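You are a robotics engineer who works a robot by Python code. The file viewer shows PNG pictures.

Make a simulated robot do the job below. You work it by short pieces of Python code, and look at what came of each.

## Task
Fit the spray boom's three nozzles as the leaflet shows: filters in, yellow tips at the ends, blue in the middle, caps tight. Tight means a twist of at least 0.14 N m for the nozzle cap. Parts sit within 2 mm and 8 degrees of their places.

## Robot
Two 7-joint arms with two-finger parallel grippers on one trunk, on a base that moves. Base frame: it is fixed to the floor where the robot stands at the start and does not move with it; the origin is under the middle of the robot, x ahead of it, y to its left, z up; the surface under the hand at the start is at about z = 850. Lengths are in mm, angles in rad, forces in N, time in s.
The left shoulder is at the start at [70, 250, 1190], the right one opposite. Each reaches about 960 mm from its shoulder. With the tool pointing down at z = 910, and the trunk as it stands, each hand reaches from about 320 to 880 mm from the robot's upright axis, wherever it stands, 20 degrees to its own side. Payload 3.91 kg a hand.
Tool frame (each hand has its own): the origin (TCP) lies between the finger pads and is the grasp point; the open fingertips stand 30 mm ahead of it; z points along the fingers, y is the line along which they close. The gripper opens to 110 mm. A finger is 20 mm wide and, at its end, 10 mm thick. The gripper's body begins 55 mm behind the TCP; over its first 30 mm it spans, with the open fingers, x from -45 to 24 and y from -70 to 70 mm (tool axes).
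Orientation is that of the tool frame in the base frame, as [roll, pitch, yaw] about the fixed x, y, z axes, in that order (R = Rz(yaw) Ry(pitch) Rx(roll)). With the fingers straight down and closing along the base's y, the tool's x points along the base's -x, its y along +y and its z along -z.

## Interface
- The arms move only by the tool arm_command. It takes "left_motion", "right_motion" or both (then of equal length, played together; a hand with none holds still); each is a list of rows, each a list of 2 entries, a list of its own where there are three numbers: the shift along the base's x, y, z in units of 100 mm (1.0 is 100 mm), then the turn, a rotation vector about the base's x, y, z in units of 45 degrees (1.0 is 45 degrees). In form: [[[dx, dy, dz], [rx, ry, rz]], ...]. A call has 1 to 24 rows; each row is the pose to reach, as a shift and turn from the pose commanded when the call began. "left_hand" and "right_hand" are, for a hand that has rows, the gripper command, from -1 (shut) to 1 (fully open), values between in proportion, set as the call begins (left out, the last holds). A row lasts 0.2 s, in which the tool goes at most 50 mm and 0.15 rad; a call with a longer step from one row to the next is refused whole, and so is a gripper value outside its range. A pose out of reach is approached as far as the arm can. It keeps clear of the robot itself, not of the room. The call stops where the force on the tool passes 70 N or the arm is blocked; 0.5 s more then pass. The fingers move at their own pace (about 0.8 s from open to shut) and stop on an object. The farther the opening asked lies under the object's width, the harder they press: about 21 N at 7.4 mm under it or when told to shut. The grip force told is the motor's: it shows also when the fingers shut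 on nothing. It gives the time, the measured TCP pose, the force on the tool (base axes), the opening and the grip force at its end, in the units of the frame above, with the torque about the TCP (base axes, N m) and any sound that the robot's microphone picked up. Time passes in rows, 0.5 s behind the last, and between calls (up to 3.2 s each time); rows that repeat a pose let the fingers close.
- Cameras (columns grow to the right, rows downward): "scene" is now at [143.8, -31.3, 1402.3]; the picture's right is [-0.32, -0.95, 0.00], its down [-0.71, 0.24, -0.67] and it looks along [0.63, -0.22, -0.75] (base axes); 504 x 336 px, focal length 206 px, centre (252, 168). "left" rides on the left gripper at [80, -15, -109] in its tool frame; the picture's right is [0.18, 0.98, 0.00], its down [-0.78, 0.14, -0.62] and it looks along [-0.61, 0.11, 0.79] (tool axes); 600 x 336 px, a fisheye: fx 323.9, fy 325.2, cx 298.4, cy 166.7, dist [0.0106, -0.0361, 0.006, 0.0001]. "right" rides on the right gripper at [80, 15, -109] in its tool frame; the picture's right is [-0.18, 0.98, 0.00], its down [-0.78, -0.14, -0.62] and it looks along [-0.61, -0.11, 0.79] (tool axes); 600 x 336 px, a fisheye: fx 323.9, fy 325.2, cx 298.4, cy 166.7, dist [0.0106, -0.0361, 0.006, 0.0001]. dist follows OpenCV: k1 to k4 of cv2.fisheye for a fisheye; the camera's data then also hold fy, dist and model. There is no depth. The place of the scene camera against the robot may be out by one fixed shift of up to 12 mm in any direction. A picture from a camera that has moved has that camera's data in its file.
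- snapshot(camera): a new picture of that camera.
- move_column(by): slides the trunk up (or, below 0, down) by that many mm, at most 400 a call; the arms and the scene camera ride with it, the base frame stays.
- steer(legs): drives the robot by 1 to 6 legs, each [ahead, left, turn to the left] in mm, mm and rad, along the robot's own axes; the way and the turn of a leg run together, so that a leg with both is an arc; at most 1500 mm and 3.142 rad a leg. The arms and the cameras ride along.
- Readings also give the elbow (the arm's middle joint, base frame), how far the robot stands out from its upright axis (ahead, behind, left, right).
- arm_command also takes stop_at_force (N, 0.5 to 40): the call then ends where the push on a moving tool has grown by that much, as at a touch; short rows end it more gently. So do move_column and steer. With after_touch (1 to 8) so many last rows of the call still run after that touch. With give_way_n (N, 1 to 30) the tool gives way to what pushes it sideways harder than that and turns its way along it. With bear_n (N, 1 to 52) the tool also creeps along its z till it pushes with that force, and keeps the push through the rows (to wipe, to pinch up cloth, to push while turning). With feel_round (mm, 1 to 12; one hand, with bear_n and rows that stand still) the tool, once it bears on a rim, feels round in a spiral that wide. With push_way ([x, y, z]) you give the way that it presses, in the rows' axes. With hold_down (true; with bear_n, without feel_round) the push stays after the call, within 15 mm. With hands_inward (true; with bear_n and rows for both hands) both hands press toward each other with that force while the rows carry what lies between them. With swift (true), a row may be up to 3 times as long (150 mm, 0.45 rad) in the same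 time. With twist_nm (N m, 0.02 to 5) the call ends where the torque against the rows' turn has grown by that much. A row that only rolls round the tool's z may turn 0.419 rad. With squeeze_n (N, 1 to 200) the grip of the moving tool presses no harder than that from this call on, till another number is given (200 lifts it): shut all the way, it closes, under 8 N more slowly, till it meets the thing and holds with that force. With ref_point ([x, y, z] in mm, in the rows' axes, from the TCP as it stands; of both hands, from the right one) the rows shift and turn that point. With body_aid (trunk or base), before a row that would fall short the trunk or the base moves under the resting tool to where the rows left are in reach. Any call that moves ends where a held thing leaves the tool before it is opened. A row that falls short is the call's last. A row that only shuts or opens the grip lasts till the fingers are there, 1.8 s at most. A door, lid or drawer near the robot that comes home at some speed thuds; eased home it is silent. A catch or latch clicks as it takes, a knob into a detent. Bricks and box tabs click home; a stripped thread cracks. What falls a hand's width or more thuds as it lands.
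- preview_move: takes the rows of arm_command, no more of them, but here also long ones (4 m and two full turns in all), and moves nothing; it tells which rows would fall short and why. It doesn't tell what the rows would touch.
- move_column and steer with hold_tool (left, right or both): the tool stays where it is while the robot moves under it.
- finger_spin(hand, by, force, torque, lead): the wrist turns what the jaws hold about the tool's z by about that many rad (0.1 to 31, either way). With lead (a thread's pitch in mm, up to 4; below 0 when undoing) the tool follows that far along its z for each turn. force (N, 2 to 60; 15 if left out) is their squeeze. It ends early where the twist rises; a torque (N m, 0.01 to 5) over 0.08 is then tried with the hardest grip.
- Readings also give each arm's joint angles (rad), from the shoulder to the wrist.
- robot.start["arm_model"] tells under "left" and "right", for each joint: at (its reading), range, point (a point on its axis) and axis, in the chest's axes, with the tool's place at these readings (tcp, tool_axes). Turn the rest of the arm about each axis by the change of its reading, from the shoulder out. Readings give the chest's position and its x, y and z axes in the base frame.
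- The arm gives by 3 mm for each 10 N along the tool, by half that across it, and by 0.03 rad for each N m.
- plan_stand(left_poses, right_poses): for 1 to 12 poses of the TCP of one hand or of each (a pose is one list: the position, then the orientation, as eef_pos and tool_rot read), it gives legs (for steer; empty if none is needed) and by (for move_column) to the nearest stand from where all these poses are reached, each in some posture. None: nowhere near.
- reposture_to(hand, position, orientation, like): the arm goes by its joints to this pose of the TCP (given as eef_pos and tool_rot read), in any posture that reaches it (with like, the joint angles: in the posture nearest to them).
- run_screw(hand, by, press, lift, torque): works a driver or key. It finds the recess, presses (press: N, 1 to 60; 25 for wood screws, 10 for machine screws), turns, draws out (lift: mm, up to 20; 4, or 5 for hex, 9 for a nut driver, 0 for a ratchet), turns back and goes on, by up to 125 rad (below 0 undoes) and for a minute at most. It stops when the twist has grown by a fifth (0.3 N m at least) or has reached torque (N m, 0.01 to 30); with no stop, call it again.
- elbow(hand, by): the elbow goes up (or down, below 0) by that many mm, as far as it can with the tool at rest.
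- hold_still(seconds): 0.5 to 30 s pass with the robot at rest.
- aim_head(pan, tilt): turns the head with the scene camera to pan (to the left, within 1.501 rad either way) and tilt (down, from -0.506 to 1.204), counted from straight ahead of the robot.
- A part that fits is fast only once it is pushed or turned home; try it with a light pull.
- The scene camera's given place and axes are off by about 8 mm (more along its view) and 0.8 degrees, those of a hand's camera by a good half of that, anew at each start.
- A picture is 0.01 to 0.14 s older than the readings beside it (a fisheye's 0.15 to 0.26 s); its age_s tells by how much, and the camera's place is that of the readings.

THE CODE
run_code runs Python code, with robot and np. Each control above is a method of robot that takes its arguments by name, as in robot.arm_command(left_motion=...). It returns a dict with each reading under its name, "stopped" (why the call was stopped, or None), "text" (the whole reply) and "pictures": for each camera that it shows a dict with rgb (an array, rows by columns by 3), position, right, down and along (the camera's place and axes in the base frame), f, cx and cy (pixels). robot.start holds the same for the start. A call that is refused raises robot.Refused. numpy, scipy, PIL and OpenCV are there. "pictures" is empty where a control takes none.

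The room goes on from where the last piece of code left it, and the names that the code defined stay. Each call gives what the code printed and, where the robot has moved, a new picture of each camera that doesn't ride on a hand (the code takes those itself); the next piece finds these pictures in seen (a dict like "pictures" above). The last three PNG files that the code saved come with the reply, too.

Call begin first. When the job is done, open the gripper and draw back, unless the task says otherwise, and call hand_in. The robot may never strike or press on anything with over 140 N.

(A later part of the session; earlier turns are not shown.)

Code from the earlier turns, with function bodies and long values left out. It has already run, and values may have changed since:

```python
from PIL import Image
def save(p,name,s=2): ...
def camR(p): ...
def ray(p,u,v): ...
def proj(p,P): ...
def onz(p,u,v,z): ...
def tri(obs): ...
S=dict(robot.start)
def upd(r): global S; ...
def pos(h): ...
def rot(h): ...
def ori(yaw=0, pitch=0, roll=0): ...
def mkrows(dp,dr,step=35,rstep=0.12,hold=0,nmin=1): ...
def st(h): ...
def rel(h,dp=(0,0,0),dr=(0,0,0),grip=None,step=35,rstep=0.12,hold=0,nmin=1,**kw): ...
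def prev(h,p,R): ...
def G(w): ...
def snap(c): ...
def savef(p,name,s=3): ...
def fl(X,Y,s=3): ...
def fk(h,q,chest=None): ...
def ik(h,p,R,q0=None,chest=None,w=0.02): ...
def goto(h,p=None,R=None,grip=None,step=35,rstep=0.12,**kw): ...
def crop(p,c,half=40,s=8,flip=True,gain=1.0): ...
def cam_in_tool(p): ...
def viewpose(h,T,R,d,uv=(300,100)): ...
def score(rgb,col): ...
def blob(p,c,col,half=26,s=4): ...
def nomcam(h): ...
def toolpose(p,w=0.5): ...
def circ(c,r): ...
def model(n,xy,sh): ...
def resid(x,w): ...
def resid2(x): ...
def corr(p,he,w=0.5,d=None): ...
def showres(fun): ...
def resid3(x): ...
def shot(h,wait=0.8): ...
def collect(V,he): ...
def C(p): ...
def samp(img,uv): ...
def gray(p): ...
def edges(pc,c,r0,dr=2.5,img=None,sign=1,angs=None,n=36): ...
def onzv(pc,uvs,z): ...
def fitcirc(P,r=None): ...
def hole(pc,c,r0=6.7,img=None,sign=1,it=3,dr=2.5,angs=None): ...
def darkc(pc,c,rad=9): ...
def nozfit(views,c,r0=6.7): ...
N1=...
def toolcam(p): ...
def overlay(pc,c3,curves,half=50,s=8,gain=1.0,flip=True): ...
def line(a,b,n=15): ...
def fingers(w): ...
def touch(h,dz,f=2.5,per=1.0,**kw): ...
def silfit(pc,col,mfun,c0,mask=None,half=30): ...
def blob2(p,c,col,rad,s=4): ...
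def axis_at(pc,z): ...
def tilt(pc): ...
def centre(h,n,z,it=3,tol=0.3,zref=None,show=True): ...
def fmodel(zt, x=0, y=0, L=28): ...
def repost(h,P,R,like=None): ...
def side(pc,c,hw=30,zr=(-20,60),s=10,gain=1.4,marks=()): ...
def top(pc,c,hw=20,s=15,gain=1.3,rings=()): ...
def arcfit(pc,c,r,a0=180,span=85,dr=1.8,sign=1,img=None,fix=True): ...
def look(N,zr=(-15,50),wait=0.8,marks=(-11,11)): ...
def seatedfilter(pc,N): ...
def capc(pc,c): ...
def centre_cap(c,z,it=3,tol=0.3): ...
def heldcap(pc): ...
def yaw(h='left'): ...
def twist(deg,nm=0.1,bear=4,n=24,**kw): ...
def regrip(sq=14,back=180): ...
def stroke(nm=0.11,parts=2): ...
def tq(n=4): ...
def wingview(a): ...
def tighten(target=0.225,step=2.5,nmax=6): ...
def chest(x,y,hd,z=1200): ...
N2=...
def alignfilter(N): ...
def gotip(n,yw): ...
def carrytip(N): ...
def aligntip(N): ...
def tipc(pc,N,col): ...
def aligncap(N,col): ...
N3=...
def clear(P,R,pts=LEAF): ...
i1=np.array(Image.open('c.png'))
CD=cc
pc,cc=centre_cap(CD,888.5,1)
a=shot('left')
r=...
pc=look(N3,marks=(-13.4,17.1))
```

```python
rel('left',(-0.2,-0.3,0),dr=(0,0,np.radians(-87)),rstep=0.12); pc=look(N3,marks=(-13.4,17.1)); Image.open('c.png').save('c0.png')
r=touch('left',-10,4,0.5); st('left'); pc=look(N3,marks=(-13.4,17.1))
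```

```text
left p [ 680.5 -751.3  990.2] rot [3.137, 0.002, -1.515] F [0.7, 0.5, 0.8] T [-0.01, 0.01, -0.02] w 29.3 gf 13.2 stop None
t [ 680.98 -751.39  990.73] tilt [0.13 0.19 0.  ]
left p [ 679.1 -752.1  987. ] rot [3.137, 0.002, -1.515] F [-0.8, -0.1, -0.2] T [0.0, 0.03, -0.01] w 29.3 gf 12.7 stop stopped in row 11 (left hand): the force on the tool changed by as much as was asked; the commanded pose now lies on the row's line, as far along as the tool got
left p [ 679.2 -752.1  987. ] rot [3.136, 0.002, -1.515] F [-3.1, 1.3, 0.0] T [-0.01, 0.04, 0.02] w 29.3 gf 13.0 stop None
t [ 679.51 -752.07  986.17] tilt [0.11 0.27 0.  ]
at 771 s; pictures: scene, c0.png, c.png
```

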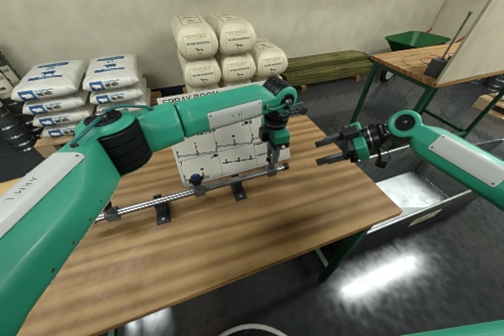

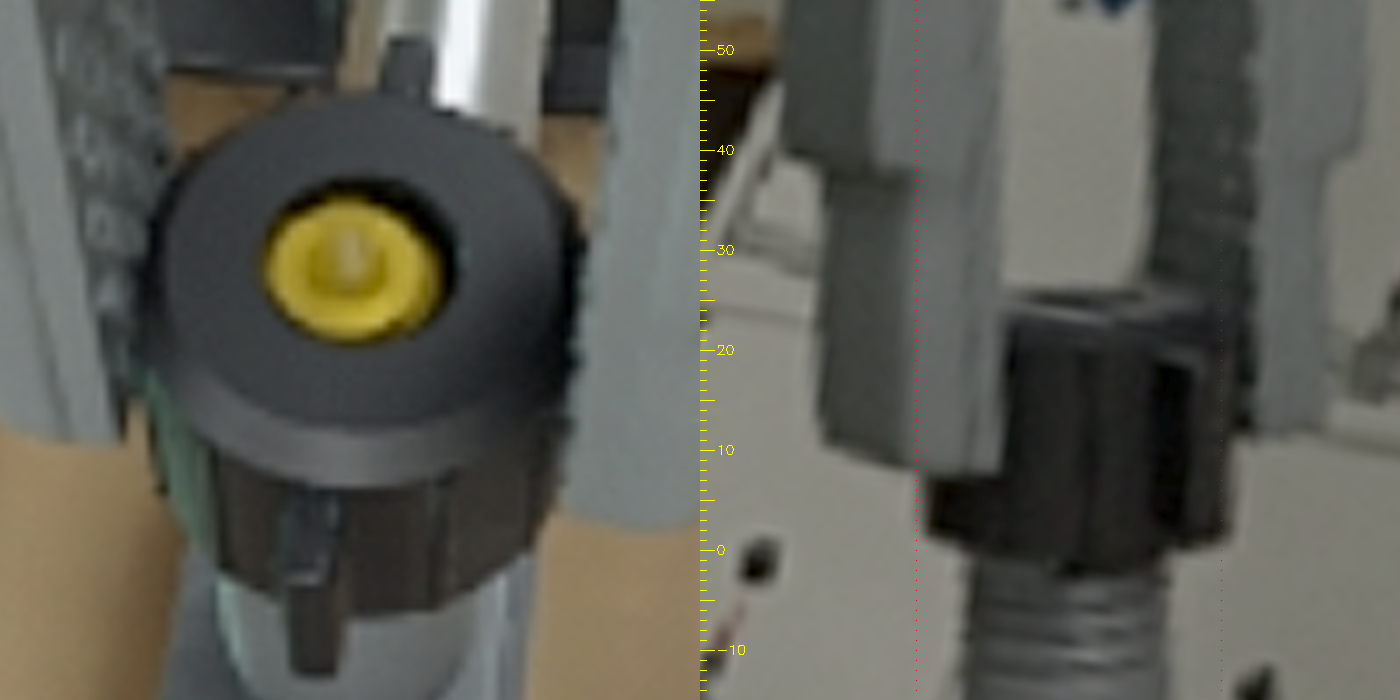

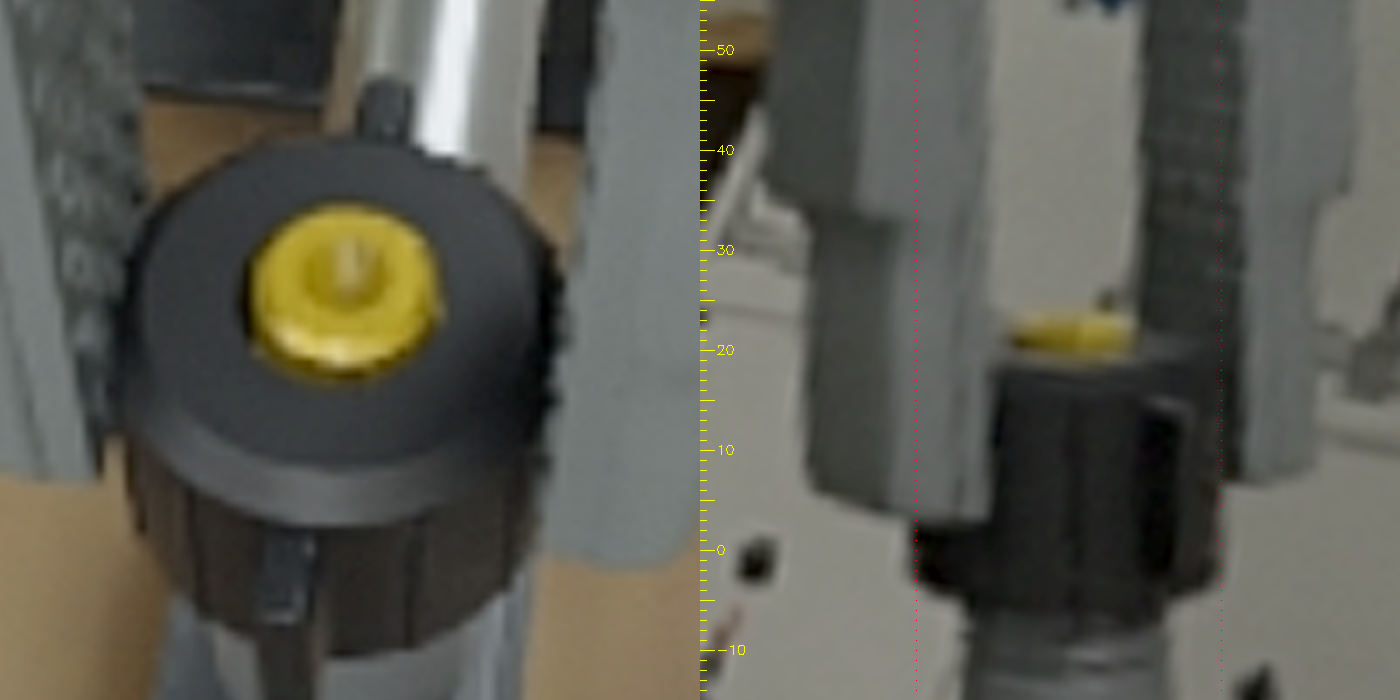

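```python
rel('left',(-0.4,0.1,0))
r=twist(-138,0.12,4,24); pc=look(N3,marks=(-13.4,17.1)); Image.open('c.png').save('c0.png')
for k in range(2):
    if r['stopped']: break
    regrip(); r=twist(-180,0.11,3,24)
pc=look(N3,marks=(-13.4,17.1))
```

```text
yaw -45.0 p [ 679.7 -751.4  984.3] F [-0.8, -3.0, 2.4] T [-0.01, -0.02, 0.05] w 29.3 stop None {}
left p [ 679.7 -751.4  984.3] rot [3.14, 0.0, 2.355] F [-1.7, -3.1, 2.4] T [-0.03, 0.02, 0.04] w 29.3 gf 13.0 stop None
t [ 679.58 -751.84  985.27] tilt [-0.04 -0.04  0.  ]
regrip yaw 135.1 p [ 679.3 -752.6  983.6] F [-1.3, 0.5, 0.8] T [-0.03, 0.01, 0.01] w 28.9
yaw -45.1 p [ 679.2 -751.9  982. ] F [-1.7, 0.1, 2.7] T [-0.05, -0.03, 0.03] w 28.9 stop None {}
regrip yaw 135.1 p [ 678.7 -750.7  980.2] F [-1.7, 0.6, -0.8] T [-0.06, 0.02, -0.02] w 29.4
yaw -44.8 p [ 678.8 -750.6  979.1] F [-0.2, 0.1, 4.5] T [-0.04, -0.02, 0.01] w 29.4 stop None {}
left p [ 678.8 -750.6  979.1] rot [3.139, 0.002, 2.356] F [-0.9, -2.4, 0.9] T [-0.08, -0.02, -0.03] w 29.4 gf 13.1 stop None
t [ 679.61 -750.75  979.43] tilt [-0.03 -0.18  0.  ]
at 804 s; pictures: scene, c0.png, c.png
```

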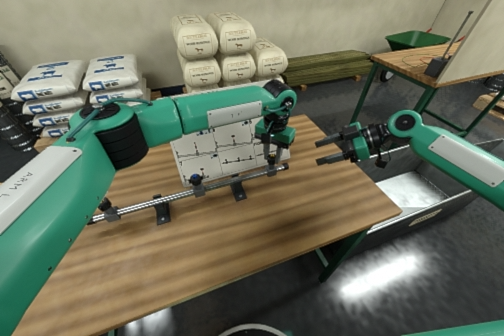

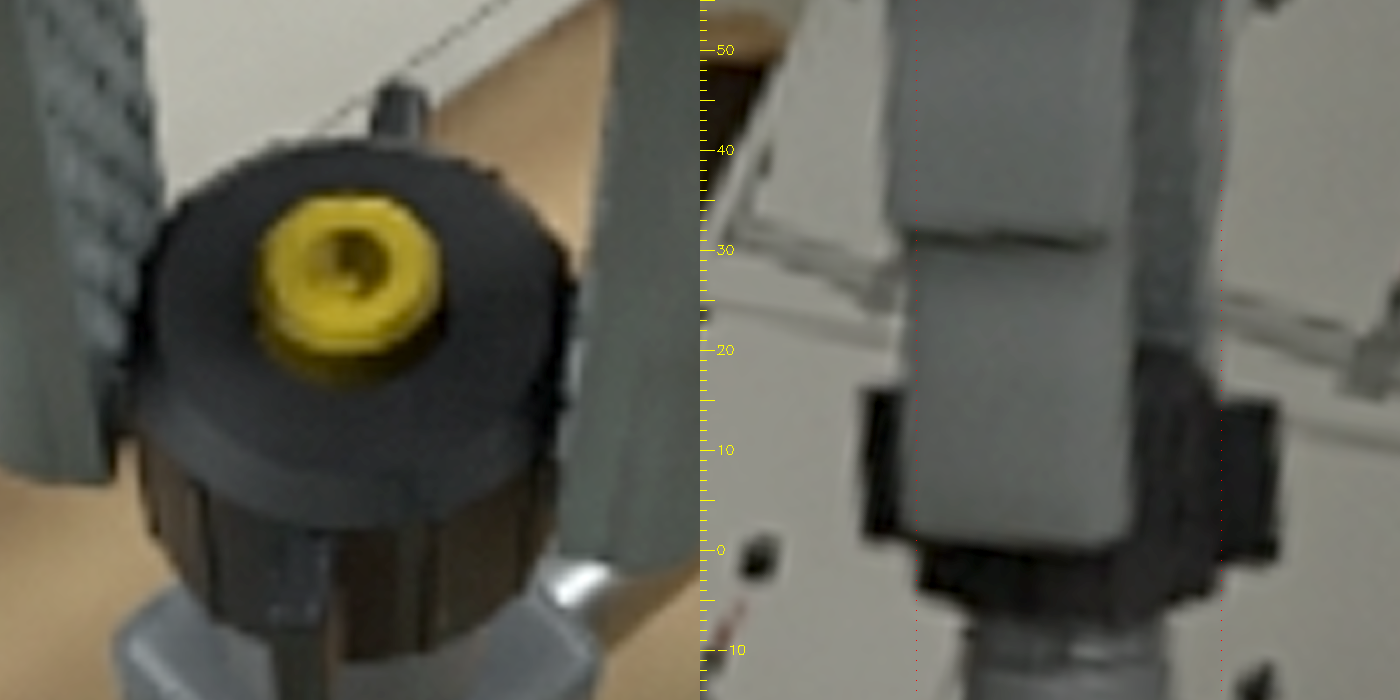

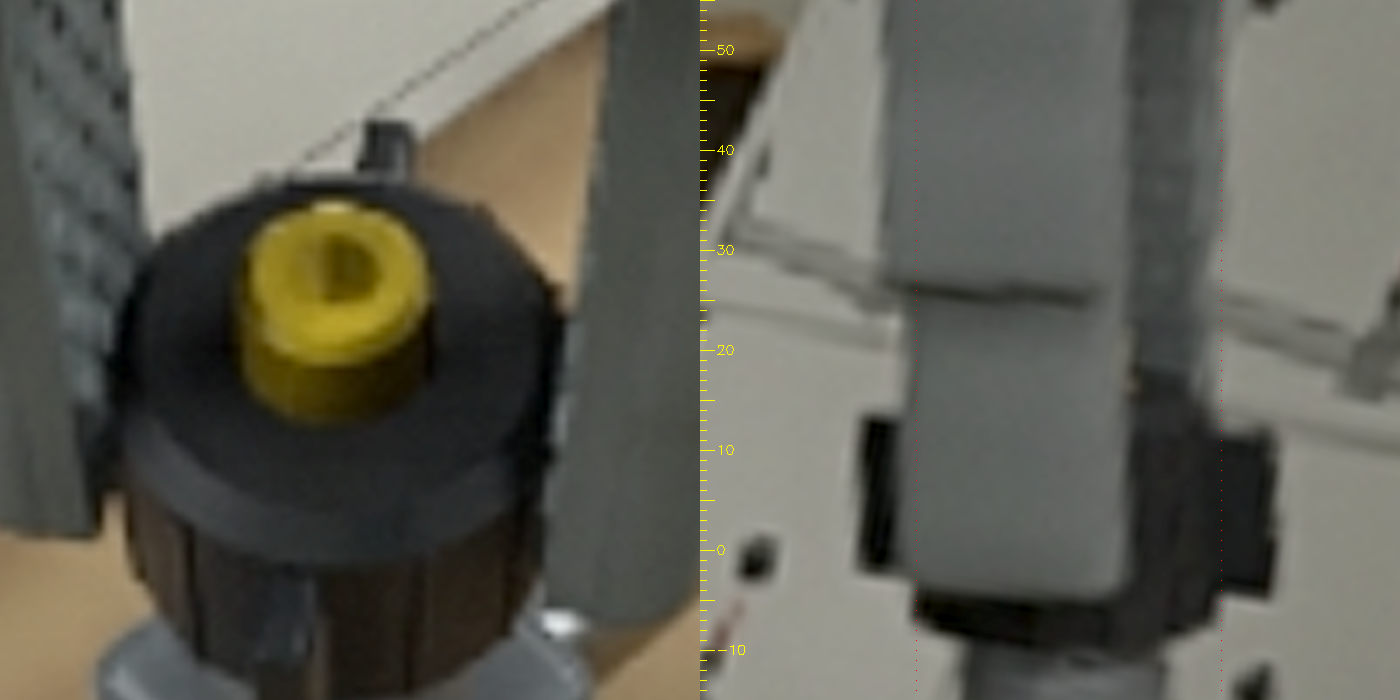

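```python
regrip(); r=stroke()
if not r['stopped']:
    regrip(22); r=stroke()
if r['stopped'] and 85<yaw()<135:
    ims=[wingview(shot('left',0))]
    t=tighten(0.225,3,10)
    ims.append(wingview(shot('left',0)))
    Image.fromarray(np.hstack(ims)).save('c0.png')
pc=look(N3,marks=(-13.4,17.1))
```

```text
regrip yaw 135.1 p [ 678.2 -752.9  978.7] F [-1.6, 0.3, 0.4] T [-0.02, 0.03, 0.0] w 29.1
yaw 45.2 p [ 679.3 -752.2  978.4] F [-1.0, -2.3, 2.7] T [-0.02, -0.08, 0.06] w 29.1 stop None {}
yaw -44.6 p [ 677.6 -751.5  976.6] F [-0.2, -0.1, 2.6] T [-0.03, -0.04, 0.03] w 29.1 stop None {}
regrip yaw 135.3 p [ 678.1 -751.9  977.2] F [-1.2, -0.2, 0.4] T [-0.04, 0.02, 0.01] w 28.8
yaw 111.8 p [ 678.1 -751.9  977. ] F [-0.9, 0.3, -0.2] T [-0.04, -0.03, -0.11] w 28.8 stop stopped in row 7 (left hand): the torque grew by the amount asked; the commanded pose is now the measured one {}
0 yaw 109.53 Tz 0.13 +- 0.024 F [-1.3, 0.1, -0.2] gf 21.2
1 yaw 106.37 Tz 0.163 +- 0.016 F [-2.3, -0.3, -0.4] gf 20.7
2 yaw 103.51 Tz 0.177 +- 0.011 F [-1.9, 0.4, -1.1] gf 21.1
3 yaw 100.47 Tz 0.203 +- 0.017 F [-1.8, 0.2, -0.3] gf 20.9
4 yaw 97.49 Tz 0.23 +- 0.02 F [-1.9, 0.9, 0.5] gf 20.8
left p [ 678.1 -751.9  976.9] rot [3.141, 0.007, -1.439] F [-1.9, 0.7, -0.6] T [-0.03, -0.02, 0.21] w 28.8 gf 20.9 stop None
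t [ 678.11 -752.3   976.9 ] tilt [ 0.41  0.05 -0.  ]
at 853 s; pictures: scene, c0.png, c.png
```

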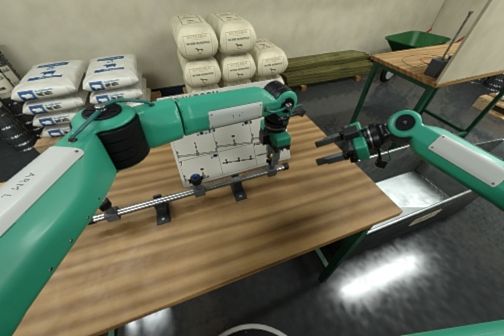

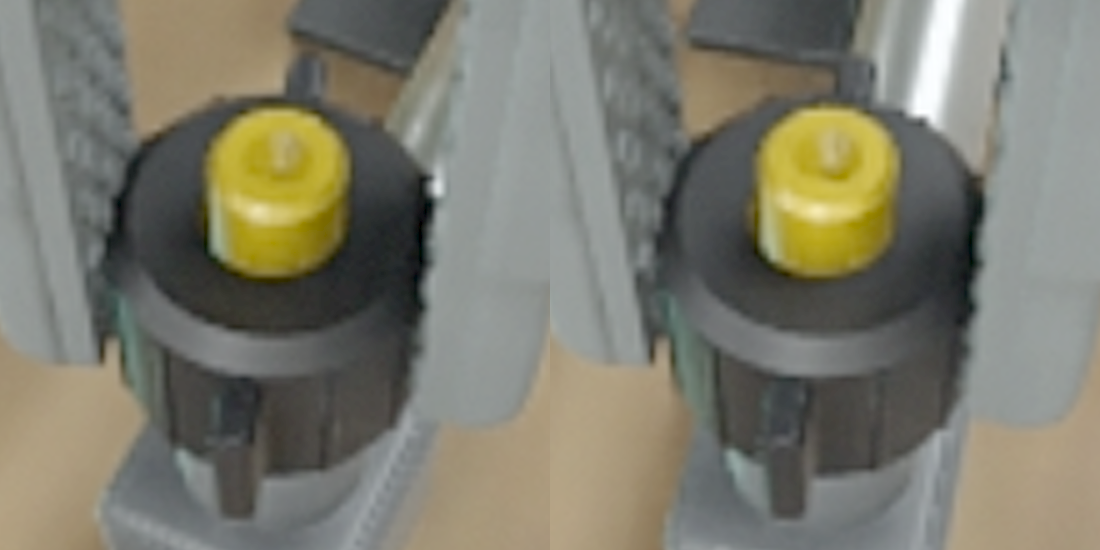

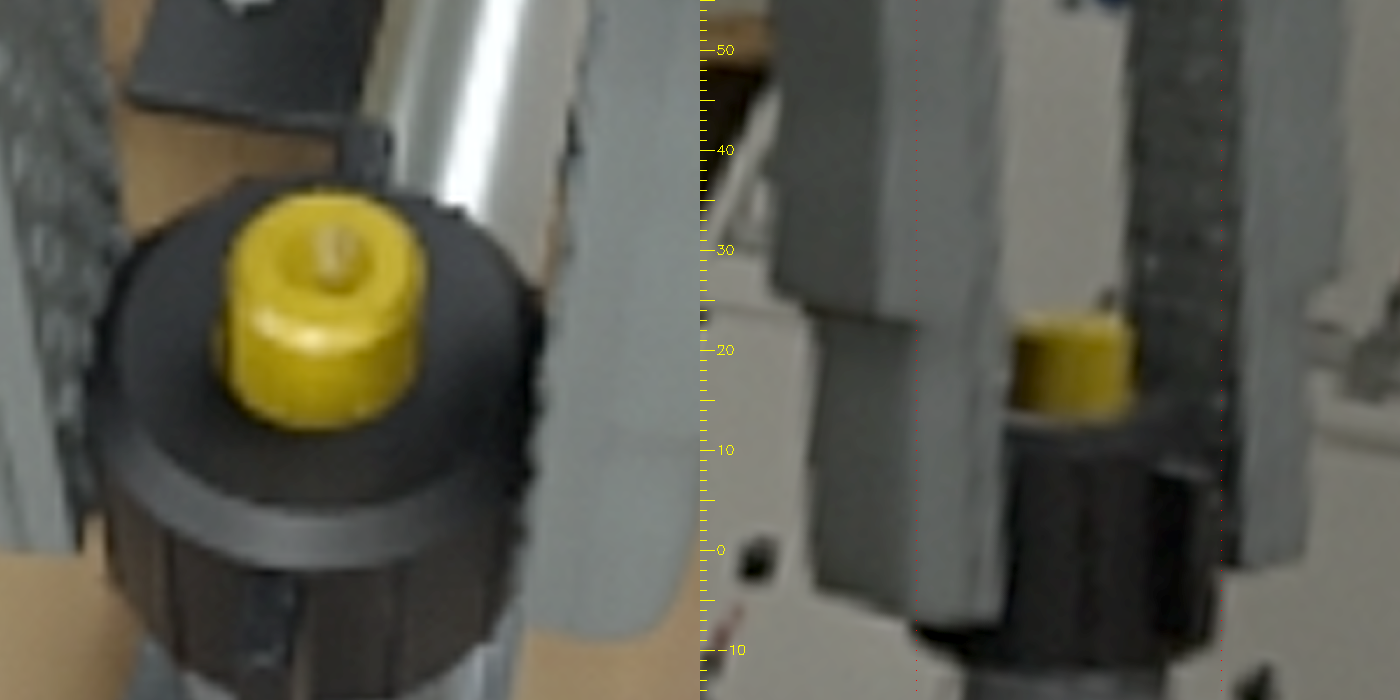

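```python
t=tighten(0.2,1.5,1)
rel('left',grip=G(55),hold=3); rel('left',(0,0,50),nmin=5); pc=look(N3,zr=(-25,45),marks=()); Image.open('c.png').save('c0.png')
rel('left',(0,0,40),grip=1)
rel('right',(-40,-60,90),grip=1)
tops=[];sides=[]
for N in (N3,N2,N1):
    goto('left',[N[0],N[1],1065],ori(0,0)); goto('left',[N[0],N[1],1040],ori(0,0)); pc=C(shot('left')); tops.append(top(pc,N+[0,0,9.3],28,8,1.7,rings=(21.6,)))
    R=ori(0,38); goto('left',viewpose('left',N+[0,0,5],R,235,(300,75)),R); pc=C(shot('left')); sides.append(side(pc,N,28,(-25,31),8,1.7))
    goto('left',[N[0]-30,N[1],1075],ori(0,0))
Image.fromarray(np.vstack([np.hstack(tops[::-1]),np.hstack(sides[::-1])])).save('c.png')
```

```text
0 yaw 95.83 Tz 0.243 +- 0.019 F [-2.4, 0.6, -0.2] gf 20.7
left p [ 679.8 -751.7 1026.8] rot [-3.14, 0.007, -1.469] F [0.7, 0.7, 0.4] T [-0.01, -0.02, 0.0] w 55.1 gf 0.1 stop None
t [ 679.65 -751.88 1027.12] tilt [ 0.43 -0.01 -0.  ]
SHORT [-8.49  0.87 -0.47] time_s: 885.5
left_eef_pos: [566.7, -256.8, 1037.3]
left_tool_rot: [-3.135, 0.61, 3.141]
left_force: [-0.5, 0.5, 0.3]
left_ft_torque: [0.02, 0.04, -0.02]
left_grip_width: 110.0
left_grip_force: 0.1
left_joint angles: [1.518, 1.426, -1.593, 2.515, -2.224, 1.344, -1.829]
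left_elbow: [316.2, 87.7, 1210
at 888 s; pictures: scene, c0.png, c.png
```

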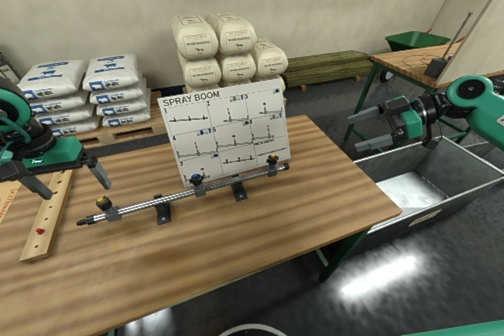

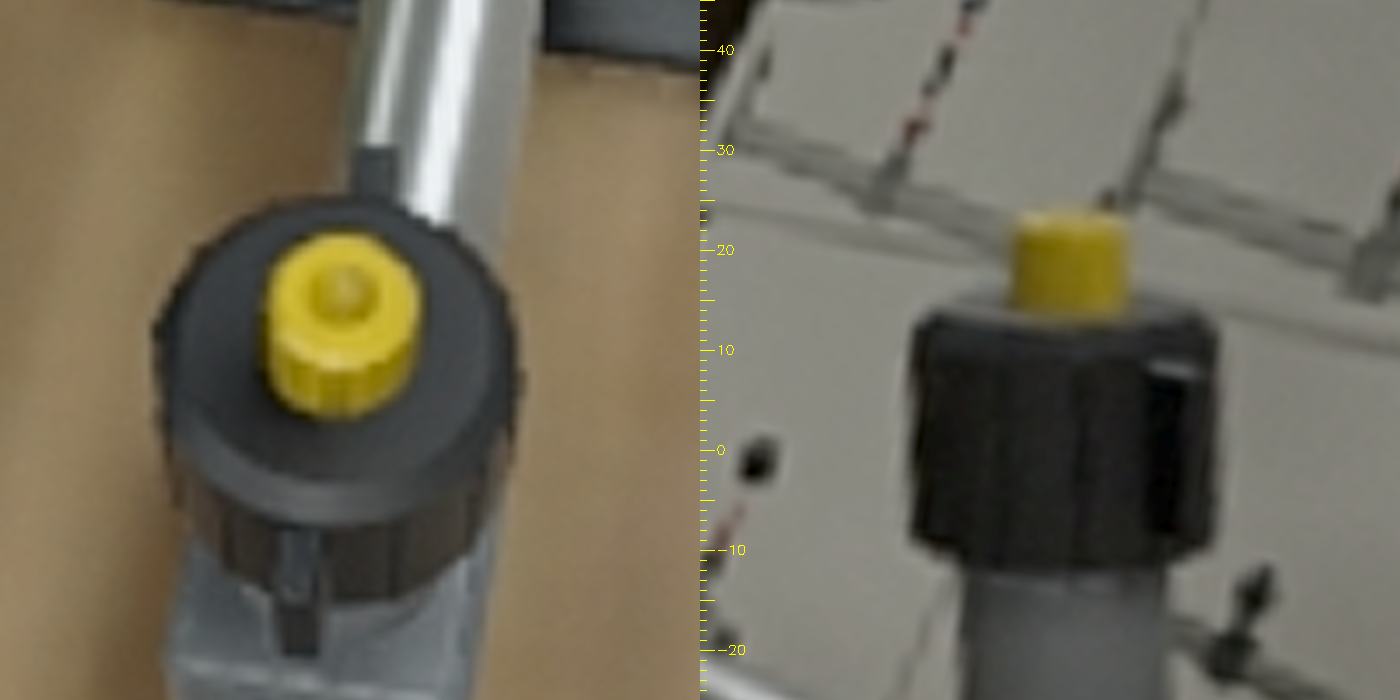

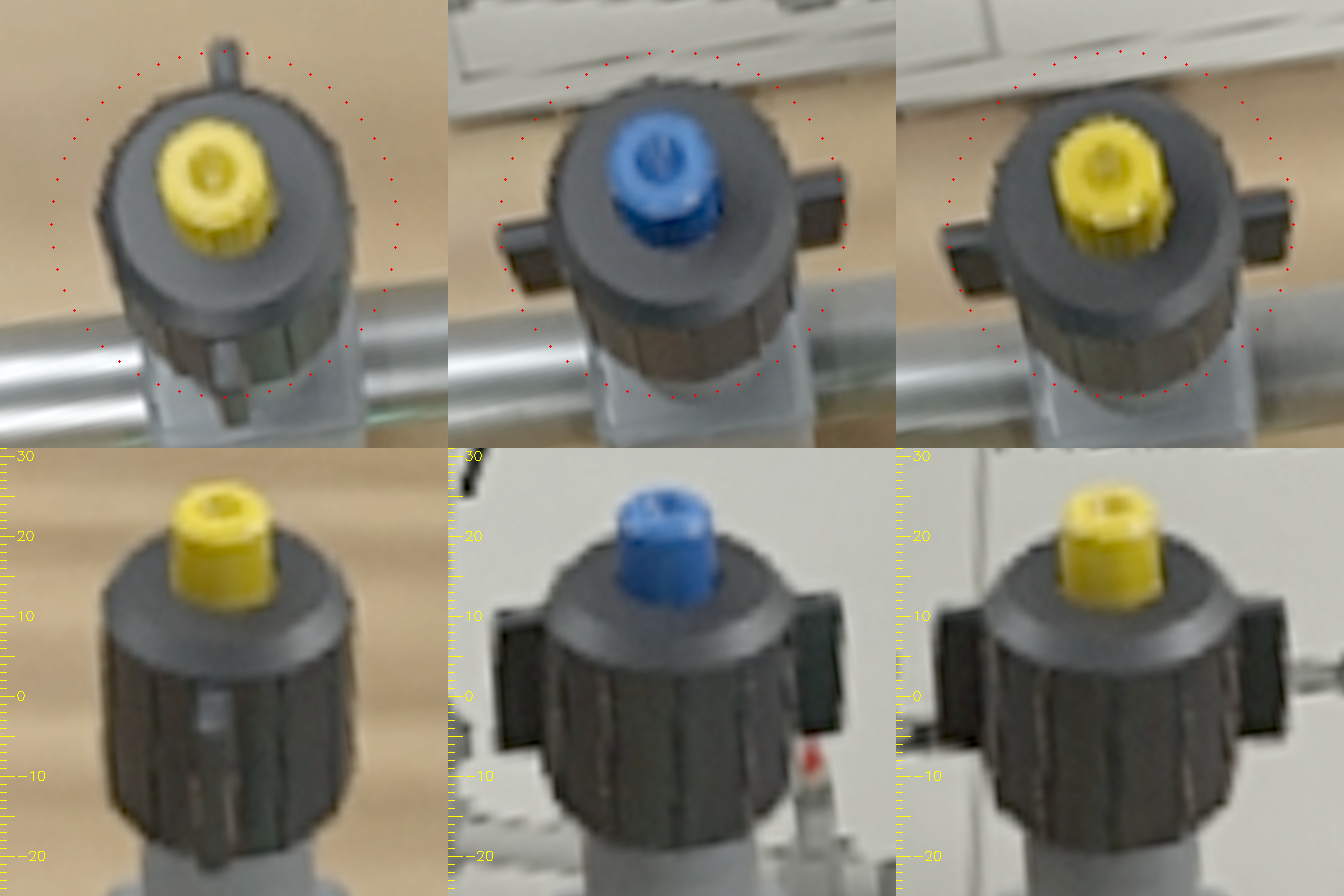

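```python
goto('left',[560,-130,1180],ori(20,0),grip=1); rel('right',(-40,-20,60))
upd(robot.hold_still(seconds=1)); st('left'); st('right')
save(snap('scene'),'s.png',3)
```

```text
left p [ 560.2 -131.  1178.7] rot [-3.139, 0.0, -2.792] F [-0.4, 0.1, -0.2] T [-0.01, -0.01, -0.01] w 110.0 gf 0.0 stop None
right p [ 527.6 -969.5 1172.7] rot [3.138, 1.014, -2.008] F [-0.4, 0.5, 0.2] T [0.0, 0.03, -0.02] w 109.9 gf 0.1 stop None
at 892 s; pictures: scene, s.png
```

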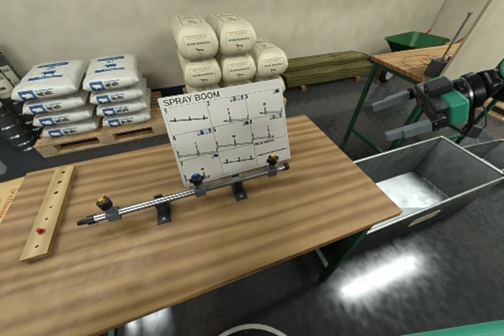

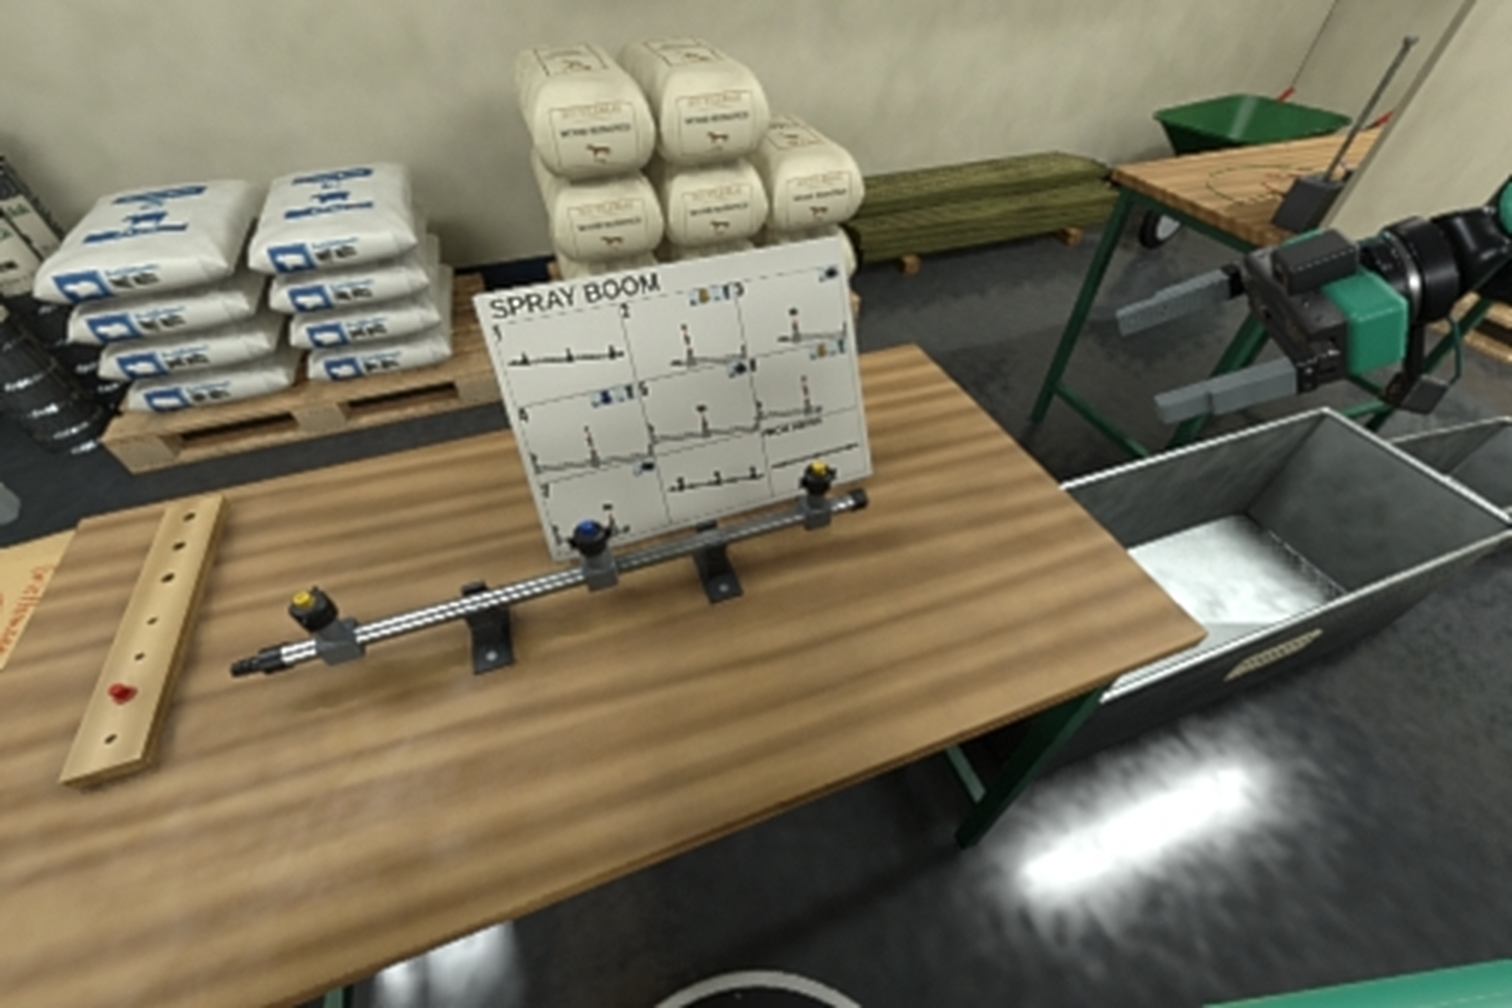

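Request:
hand_in()

```text
Handed in.
```

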